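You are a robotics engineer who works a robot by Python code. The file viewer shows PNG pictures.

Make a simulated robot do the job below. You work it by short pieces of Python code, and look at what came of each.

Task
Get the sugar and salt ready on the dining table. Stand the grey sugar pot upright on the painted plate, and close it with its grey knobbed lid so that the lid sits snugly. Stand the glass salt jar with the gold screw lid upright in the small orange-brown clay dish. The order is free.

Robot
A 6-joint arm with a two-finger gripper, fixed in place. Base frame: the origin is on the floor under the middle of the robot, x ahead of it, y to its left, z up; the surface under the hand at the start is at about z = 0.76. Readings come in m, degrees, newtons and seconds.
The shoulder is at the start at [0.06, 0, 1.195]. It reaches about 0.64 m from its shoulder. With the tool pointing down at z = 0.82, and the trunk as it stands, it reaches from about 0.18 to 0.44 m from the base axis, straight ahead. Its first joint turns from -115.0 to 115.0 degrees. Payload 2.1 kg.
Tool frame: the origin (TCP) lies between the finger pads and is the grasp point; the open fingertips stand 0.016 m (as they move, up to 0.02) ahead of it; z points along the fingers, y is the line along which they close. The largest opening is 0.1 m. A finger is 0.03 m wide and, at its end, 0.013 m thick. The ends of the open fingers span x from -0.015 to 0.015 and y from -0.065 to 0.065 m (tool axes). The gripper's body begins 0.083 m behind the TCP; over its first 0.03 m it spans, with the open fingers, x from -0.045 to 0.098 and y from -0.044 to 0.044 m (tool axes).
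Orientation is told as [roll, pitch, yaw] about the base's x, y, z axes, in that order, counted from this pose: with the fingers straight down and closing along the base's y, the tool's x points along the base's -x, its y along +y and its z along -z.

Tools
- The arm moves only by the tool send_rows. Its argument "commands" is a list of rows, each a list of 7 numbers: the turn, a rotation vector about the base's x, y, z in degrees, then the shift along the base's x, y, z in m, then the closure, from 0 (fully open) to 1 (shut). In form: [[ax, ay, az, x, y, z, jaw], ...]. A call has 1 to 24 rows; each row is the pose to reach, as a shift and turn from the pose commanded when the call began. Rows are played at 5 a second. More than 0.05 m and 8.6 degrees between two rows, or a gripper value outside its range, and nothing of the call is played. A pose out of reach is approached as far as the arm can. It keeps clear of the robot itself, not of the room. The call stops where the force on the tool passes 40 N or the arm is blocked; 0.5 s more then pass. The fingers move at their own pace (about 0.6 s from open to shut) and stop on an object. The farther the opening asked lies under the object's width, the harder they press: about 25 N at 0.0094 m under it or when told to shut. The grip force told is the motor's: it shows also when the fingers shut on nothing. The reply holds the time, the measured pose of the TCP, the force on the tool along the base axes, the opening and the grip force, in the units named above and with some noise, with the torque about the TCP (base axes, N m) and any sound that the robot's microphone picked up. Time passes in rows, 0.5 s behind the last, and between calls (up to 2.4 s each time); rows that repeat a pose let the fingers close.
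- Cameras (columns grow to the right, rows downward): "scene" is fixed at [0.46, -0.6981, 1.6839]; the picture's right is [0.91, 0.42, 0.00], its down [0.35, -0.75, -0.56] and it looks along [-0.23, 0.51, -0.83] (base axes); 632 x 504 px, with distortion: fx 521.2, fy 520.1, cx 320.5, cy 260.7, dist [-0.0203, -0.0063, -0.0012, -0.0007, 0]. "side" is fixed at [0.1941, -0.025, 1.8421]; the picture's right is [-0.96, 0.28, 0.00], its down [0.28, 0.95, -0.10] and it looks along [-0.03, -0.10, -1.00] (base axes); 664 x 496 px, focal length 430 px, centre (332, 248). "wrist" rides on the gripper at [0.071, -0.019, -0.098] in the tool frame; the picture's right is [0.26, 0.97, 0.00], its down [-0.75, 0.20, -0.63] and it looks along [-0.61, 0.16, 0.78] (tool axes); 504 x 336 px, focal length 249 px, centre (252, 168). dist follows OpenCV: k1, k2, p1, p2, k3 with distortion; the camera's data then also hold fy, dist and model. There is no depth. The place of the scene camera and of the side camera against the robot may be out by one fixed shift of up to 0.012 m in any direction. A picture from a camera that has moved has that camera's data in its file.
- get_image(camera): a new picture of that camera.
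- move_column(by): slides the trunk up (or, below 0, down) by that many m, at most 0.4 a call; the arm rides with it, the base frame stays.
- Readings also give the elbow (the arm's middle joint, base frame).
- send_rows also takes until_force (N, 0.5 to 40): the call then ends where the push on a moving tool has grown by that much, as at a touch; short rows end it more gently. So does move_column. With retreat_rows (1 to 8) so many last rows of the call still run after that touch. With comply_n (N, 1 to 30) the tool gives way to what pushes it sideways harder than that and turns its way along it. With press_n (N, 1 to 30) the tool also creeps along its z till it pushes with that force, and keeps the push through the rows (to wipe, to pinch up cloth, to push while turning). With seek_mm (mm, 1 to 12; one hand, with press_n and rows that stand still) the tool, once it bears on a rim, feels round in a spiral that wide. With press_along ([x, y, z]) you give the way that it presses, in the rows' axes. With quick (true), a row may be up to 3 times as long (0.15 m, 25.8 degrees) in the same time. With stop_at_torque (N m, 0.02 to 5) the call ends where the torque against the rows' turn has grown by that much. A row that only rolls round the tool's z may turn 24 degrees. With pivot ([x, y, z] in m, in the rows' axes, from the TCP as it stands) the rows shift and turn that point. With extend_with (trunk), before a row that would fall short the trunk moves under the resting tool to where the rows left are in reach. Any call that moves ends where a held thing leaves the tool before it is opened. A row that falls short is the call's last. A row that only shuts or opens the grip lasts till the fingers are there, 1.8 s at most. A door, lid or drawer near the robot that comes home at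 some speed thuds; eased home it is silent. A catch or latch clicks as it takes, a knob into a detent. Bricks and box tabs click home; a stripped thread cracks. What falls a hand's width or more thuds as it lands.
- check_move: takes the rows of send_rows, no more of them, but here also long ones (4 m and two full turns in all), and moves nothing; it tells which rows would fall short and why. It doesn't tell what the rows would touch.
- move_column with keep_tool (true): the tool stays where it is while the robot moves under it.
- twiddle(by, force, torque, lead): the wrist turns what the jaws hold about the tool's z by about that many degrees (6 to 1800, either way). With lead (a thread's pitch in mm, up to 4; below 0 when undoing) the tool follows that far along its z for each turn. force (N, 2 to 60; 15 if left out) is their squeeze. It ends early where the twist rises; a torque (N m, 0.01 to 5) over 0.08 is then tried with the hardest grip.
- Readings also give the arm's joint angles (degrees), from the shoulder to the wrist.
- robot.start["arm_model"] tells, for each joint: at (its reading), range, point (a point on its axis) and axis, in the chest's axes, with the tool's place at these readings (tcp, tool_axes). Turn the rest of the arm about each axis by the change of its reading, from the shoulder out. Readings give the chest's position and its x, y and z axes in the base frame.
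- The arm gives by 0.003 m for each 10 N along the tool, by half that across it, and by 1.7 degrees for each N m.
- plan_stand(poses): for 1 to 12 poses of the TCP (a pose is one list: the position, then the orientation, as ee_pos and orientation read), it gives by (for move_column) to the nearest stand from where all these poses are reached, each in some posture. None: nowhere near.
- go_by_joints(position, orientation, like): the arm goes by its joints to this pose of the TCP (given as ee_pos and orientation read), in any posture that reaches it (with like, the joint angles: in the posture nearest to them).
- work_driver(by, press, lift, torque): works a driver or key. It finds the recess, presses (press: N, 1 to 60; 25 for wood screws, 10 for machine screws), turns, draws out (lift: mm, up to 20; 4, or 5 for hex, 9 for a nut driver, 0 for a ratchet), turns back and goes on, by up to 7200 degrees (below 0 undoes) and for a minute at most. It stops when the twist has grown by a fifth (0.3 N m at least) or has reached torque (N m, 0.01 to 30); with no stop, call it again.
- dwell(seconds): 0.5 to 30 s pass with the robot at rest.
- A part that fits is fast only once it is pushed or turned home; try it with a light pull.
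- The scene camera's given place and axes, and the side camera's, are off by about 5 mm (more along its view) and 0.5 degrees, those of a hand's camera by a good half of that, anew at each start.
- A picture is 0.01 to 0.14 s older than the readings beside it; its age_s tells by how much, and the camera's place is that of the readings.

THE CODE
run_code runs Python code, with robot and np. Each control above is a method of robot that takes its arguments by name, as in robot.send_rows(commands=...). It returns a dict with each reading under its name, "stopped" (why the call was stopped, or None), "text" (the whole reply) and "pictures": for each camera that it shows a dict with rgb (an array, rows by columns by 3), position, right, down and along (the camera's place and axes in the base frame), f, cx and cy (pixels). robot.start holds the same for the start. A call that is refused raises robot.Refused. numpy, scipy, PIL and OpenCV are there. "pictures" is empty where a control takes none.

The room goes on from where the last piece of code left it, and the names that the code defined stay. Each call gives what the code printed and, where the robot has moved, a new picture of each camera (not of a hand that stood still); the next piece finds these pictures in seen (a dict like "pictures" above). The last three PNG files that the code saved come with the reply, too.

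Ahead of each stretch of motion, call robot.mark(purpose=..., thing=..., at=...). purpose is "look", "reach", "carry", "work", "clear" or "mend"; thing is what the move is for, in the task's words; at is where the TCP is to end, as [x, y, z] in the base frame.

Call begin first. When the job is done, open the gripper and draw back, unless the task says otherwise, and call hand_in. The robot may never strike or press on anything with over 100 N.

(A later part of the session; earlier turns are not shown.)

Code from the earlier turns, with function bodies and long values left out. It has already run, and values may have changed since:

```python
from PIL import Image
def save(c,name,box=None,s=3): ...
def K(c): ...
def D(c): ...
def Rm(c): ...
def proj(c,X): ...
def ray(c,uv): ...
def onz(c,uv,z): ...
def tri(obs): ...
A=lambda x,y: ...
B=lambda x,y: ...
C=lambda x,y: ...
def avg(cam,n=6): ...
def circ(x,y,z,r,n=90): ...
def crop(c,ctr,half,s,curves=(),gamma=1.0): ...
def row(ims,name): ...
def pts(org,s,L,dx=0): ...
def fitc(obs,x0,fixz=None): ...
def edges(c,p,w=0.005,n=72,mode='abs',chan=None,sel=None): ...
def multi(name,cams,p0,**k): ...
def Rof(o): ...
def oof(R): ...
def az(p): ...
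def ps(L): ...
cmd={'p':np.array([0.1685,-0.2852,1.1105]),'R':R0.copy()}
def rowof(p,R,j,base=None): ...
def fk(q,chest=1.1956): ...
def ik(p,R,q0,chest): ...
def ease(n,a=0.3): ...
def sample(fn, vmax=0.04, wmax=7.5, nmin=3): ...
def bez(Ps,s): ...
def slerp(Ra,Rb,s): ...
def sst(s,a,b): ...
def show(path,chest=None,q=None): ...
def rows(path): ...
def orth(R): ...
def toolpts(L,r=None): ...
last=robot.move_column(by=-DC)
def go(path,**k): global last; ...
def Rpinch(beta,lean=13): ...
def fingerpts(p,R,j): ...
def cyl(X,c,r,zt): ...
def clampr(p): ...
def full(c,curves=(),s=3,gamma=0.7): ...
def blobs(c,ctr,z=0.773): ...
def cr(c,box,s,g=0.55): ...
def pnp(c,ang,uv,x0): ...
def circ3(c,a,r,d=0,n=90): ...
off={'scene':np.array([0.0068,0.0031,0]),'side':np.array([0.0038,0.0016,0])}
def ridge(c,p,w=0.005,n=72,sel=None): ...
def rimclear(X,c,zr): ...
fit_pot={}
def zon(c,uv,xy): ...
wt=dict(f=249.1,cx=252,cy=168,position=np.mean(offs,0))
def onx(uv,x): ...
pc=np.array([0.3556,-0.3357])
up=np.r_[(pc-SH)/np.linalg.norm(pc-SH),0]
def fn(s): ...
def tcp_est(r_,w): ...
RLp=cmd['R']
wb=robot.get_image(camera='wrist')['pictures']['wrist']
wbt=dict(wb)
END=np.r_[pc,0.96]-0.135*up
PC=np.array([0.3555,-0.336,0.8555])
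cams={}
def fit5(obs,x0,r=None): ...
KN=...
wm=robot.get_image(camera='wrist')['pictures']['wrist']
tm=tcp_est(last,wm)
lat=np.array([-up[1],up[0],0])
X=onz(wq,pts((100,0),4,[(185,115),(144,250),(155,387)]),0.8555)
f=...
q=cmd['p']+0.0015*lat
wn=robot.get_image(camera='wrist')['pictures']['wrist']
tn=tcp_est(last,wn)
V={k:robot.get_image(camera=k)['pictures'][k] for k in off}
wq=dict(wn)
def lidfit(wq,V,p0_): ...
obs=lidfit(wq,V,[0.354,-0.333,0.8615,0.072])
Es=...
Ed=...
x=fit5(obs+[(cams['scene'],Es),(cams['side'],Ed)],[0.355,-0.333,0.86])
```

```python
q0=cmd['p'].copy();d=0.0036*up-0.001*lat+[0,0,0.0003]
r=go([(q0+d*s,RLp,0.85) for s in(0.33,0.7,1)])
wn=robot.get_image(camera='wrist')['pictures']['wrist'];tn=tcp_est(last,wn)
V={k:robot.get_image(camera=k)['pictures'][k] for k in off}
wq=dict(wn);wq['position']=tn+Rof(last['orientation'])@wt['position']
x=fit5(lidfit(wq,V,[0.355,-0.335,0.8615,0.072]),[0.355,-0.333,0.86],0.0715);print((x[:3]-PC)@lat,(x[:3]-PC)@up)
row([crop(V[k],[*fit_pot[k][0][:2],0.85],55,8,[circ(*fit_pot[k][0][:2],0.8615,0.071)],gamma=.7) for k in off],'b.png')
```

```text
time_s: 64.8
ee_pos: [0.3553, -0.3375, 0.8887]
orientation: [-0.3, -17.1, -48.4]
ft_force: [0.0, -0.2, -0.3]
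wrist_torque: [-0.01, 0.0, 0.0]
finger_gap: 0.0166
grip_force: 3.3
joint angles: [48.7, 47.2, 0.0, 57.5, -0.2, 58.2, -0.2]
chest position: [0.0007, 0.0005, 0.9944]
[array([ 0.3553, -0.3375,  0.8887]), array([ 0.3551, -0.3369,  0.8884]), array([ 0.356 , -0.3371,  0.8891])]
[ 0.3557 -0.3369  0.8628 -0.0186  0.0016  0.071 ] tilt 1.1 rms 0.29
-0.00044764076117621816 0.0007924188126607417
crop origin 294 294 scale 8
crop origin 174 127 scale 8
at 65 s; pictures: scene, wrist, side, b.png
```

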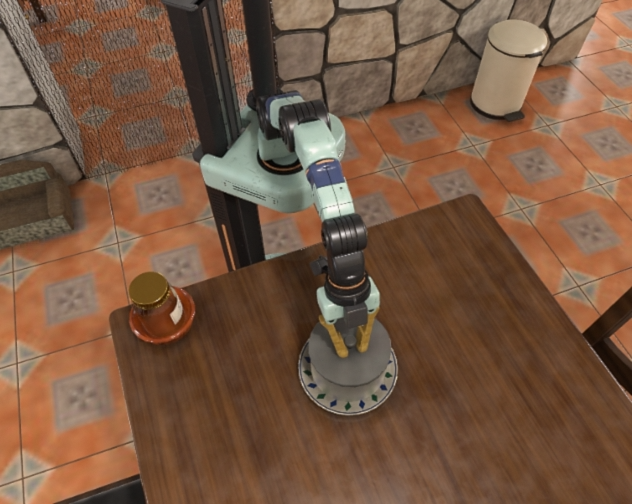

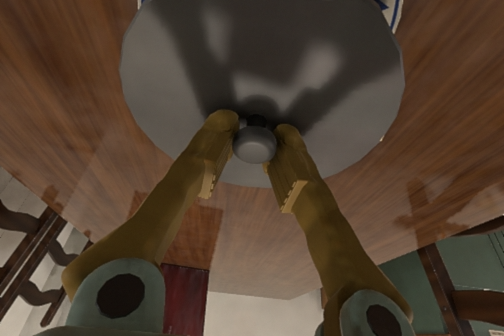

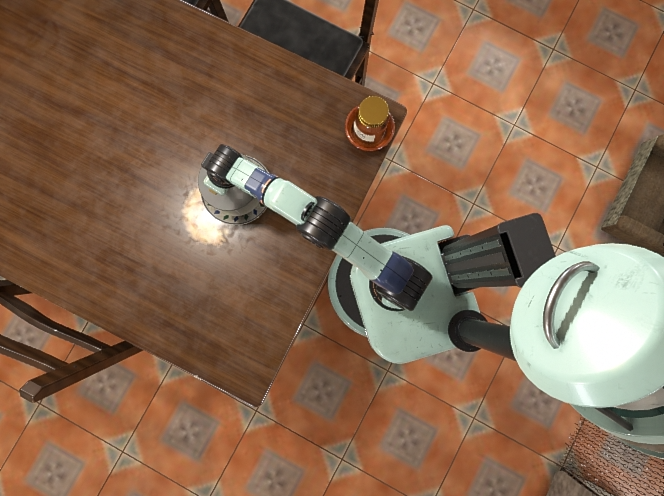

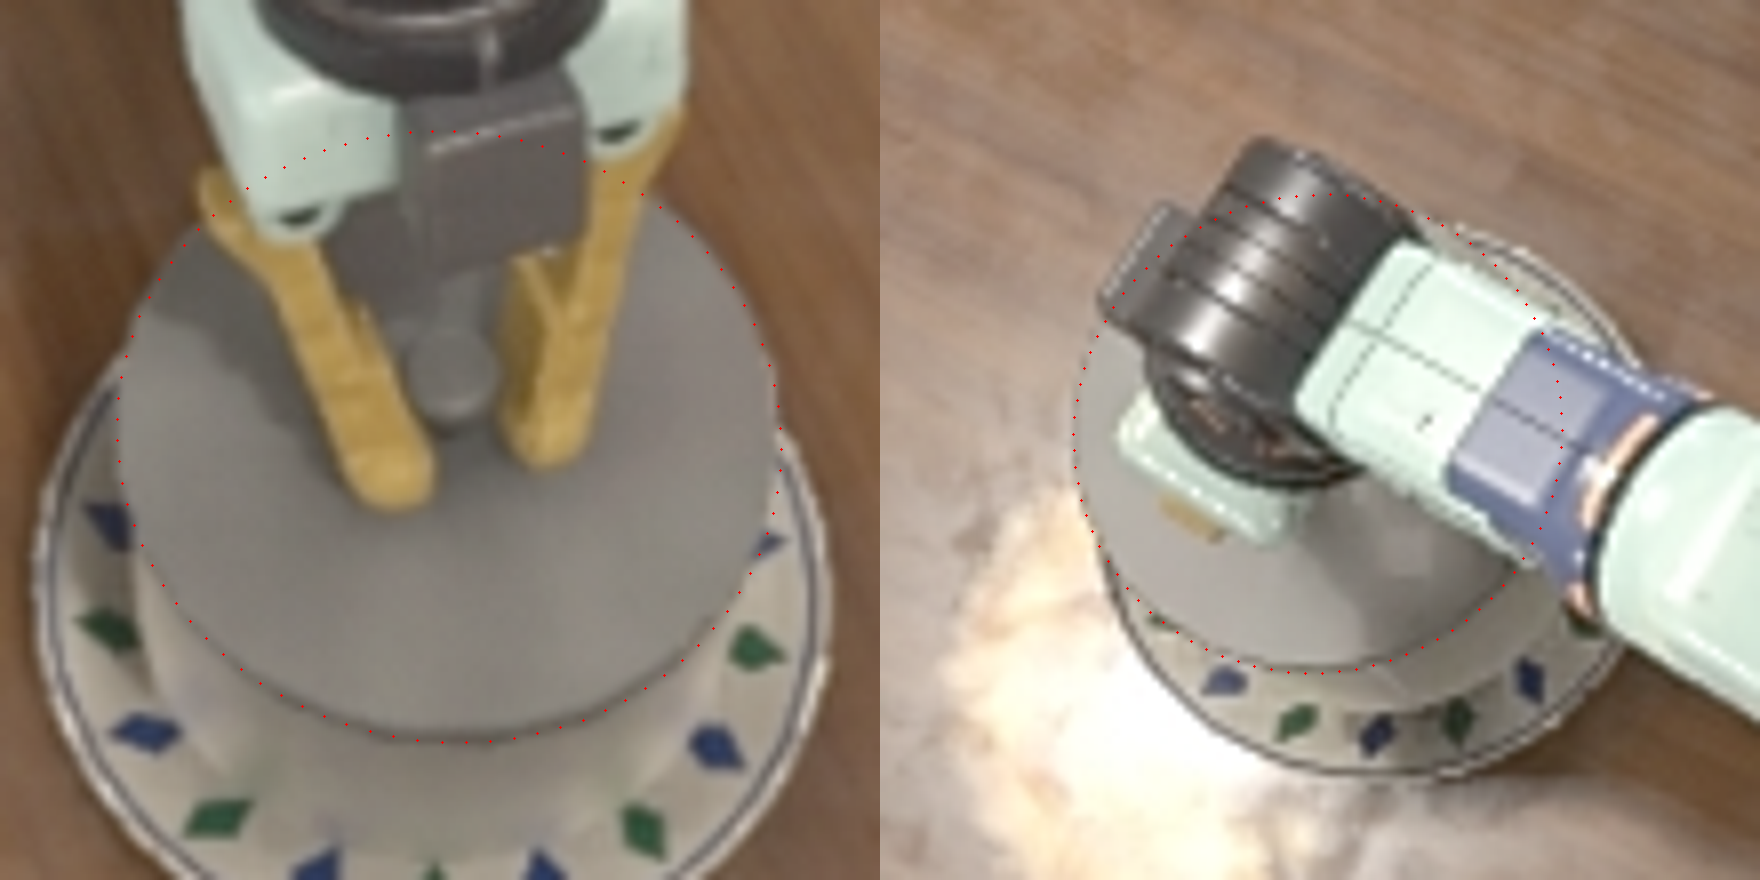

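```python
q=cmd['p'].copy()
robot.mark(purpose='clear',thing='grey knobbed lid, seated on the sugar pot',at=list(map(float,END)))
r=go([(q,RLp,0.77),(q,RLp,0.68)])
if r['finger_gap']>0.028:
    path=sample(lambda s:(bez([q,q+[0,0,0.065]-0.005*up,END],s),RLp,0.68*(1-sst(s,0.1,0.6))),vmax=0.028)
    r=go(path)
```

```text
time_s: 65.6
ee_pos: [0.3555, -0.3376, 0.8892]
orientation: [-0.3, -17.1, -48.4]
ft_force: [0.5, -0.6, 0.3]
mean force: [-0.38, -0.08, -0.4]
wrist_torque: [0.02, -0.02, 0.0]
finger_gap: 0.0325
grip_force: 0.0
joint angles: [48.7, 47.3, 0.0, 57.2, -0.2, 58.4, -0.2]
chest position: [0.0006, 0.0006, 0.9944]
time_s: 67.6
ee_pos: [0.264, -0.2349, 0.9608]
orientation: [-0.1, -16.9, -48.5]
ft_force: [0.4, 0.9, -0.9]
wrist_torque: [0.01, 0.01, 0.01]
finger_gap: 0.0997
grip_force: 0.0
joint angles: [49.0, 4.6, 0.0, 104.8, 0.1, 53.6, -0.6]
chest position: [0.0006, 0.0007, 0.9944]
at 68 s; pictures: scene, wrist, side
```

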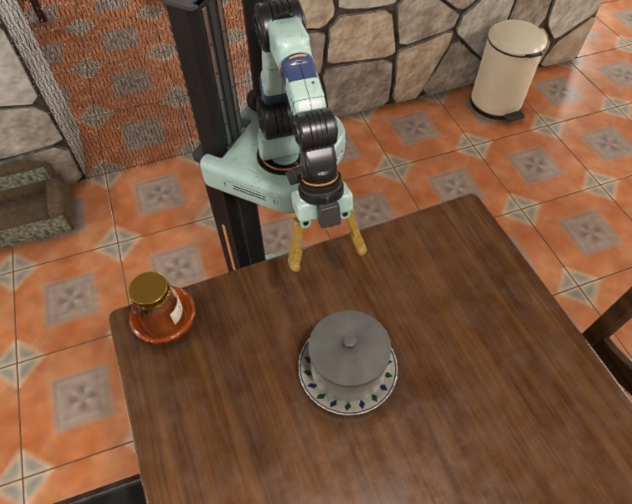

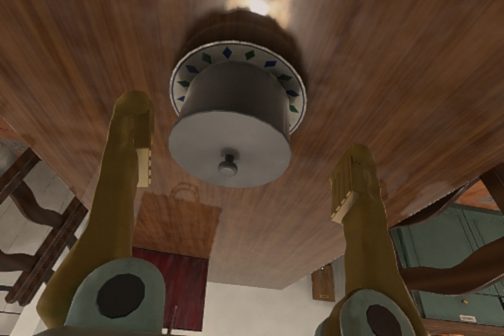

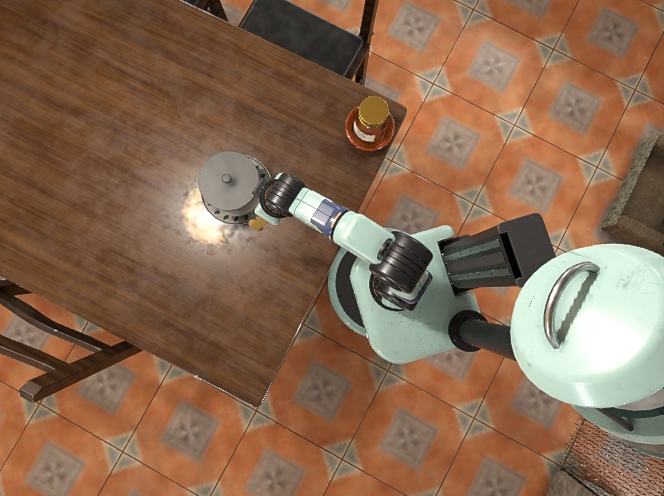

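```python
Image.fromarray(cr(seen['wrist'],(150,20,330,200),6,0.55)[::-1,::-1]).save('a.png')
row([crop(seen[k],[*fit_pot[k][0][:2],0.85],55,8,[circ(*fit_pot[k][0][:2],0.8615,0.071)],gamma=.7) for k in off],'b.png')
row([crop(seen[k],[*d,0.83],50,8,[circ(*d,0.7918,0.0623),circ(*d,0.8877,0.0343)],gamma=0.7) for k,d in(('scene',(-0.0169,-0.3959)),('side',(-0.0136,-0.3941)))],'c.png')
```

```text
crop origin 294 294 scale 8
crop origin 174 127 scale 8
crop origin 107 254 scale 8
crop origin 320 70 scale 8
at 68 s; pictures: a.png, b.png, c.png
```

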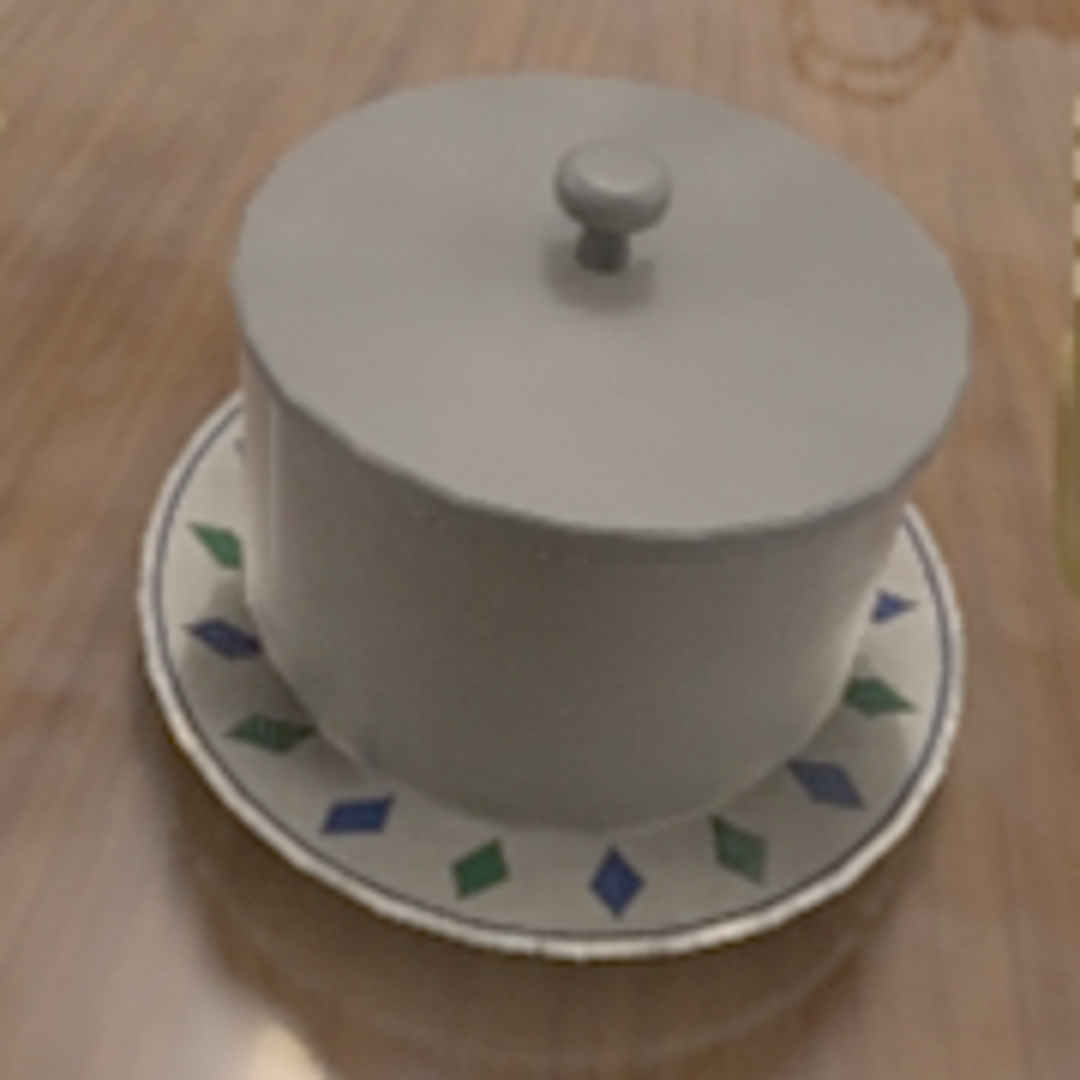

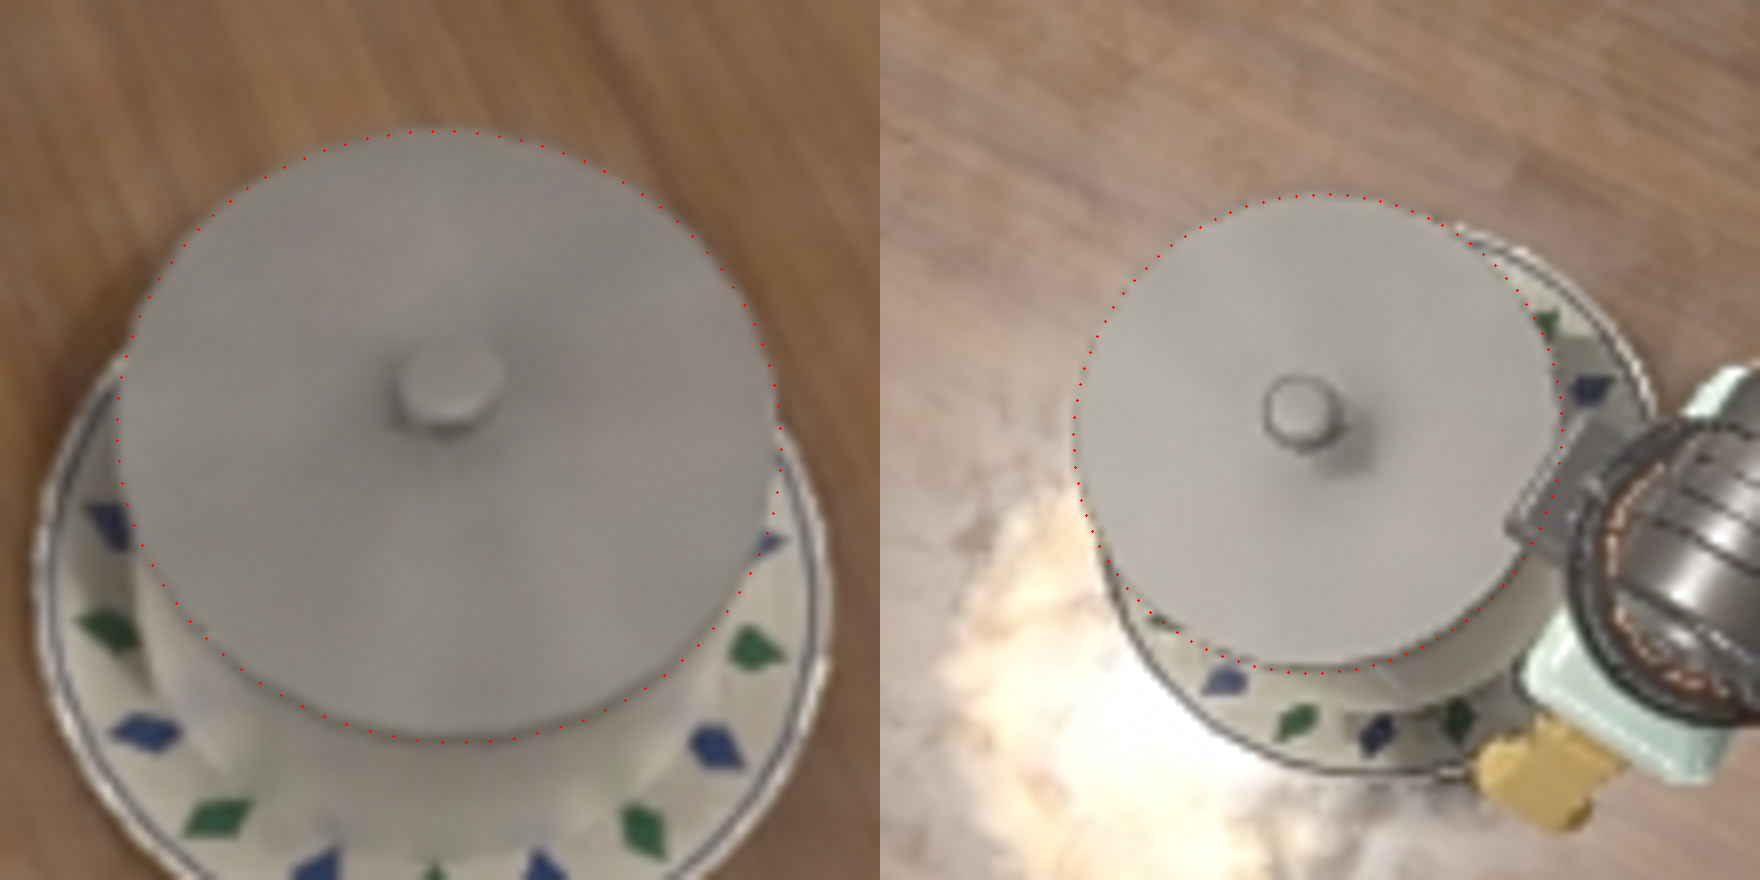

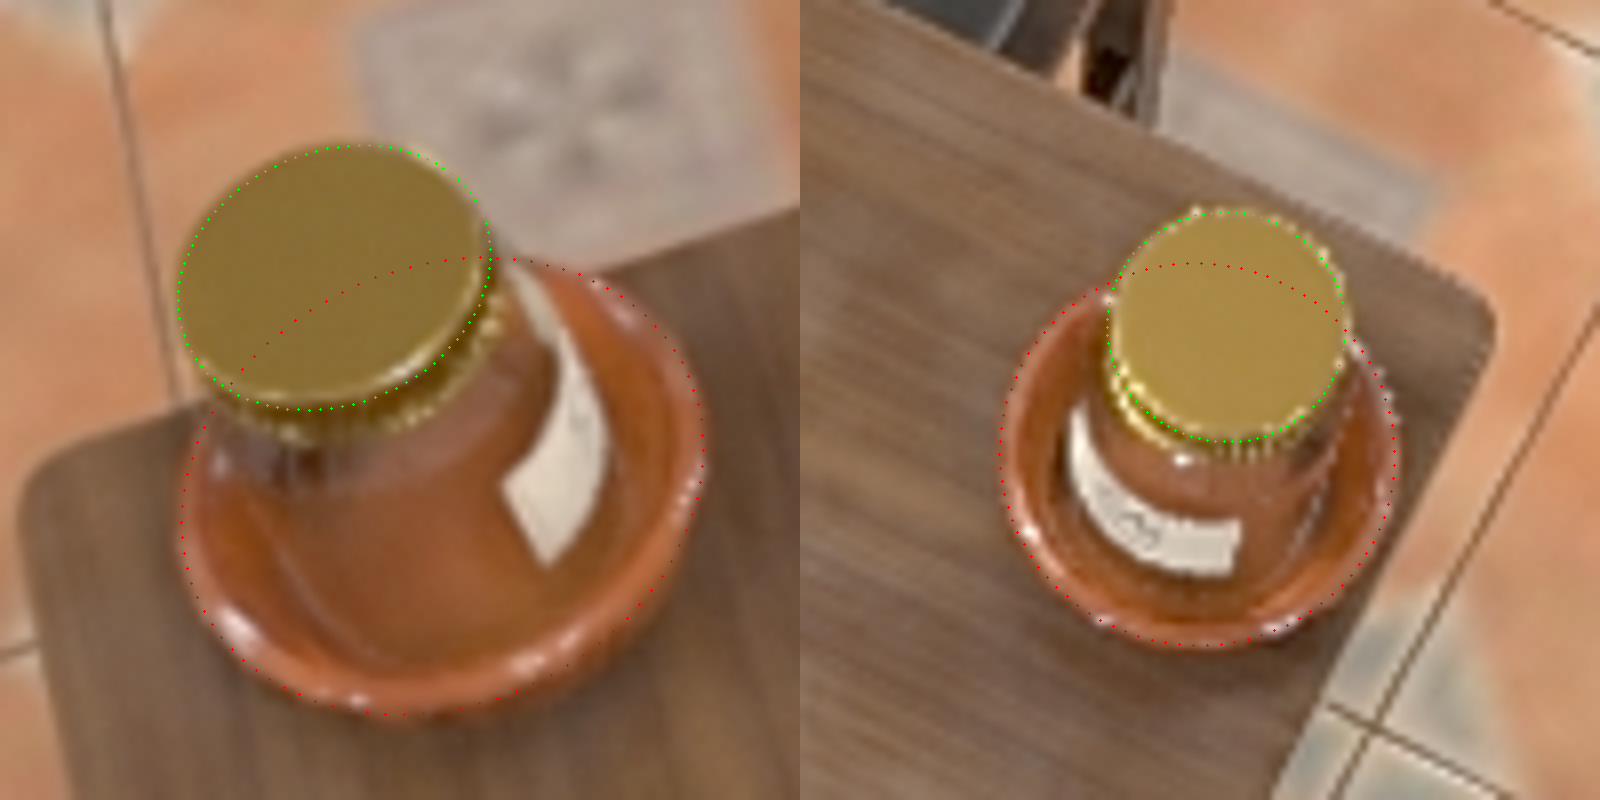

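Request:
hand_in()

```text
Handed in.
```

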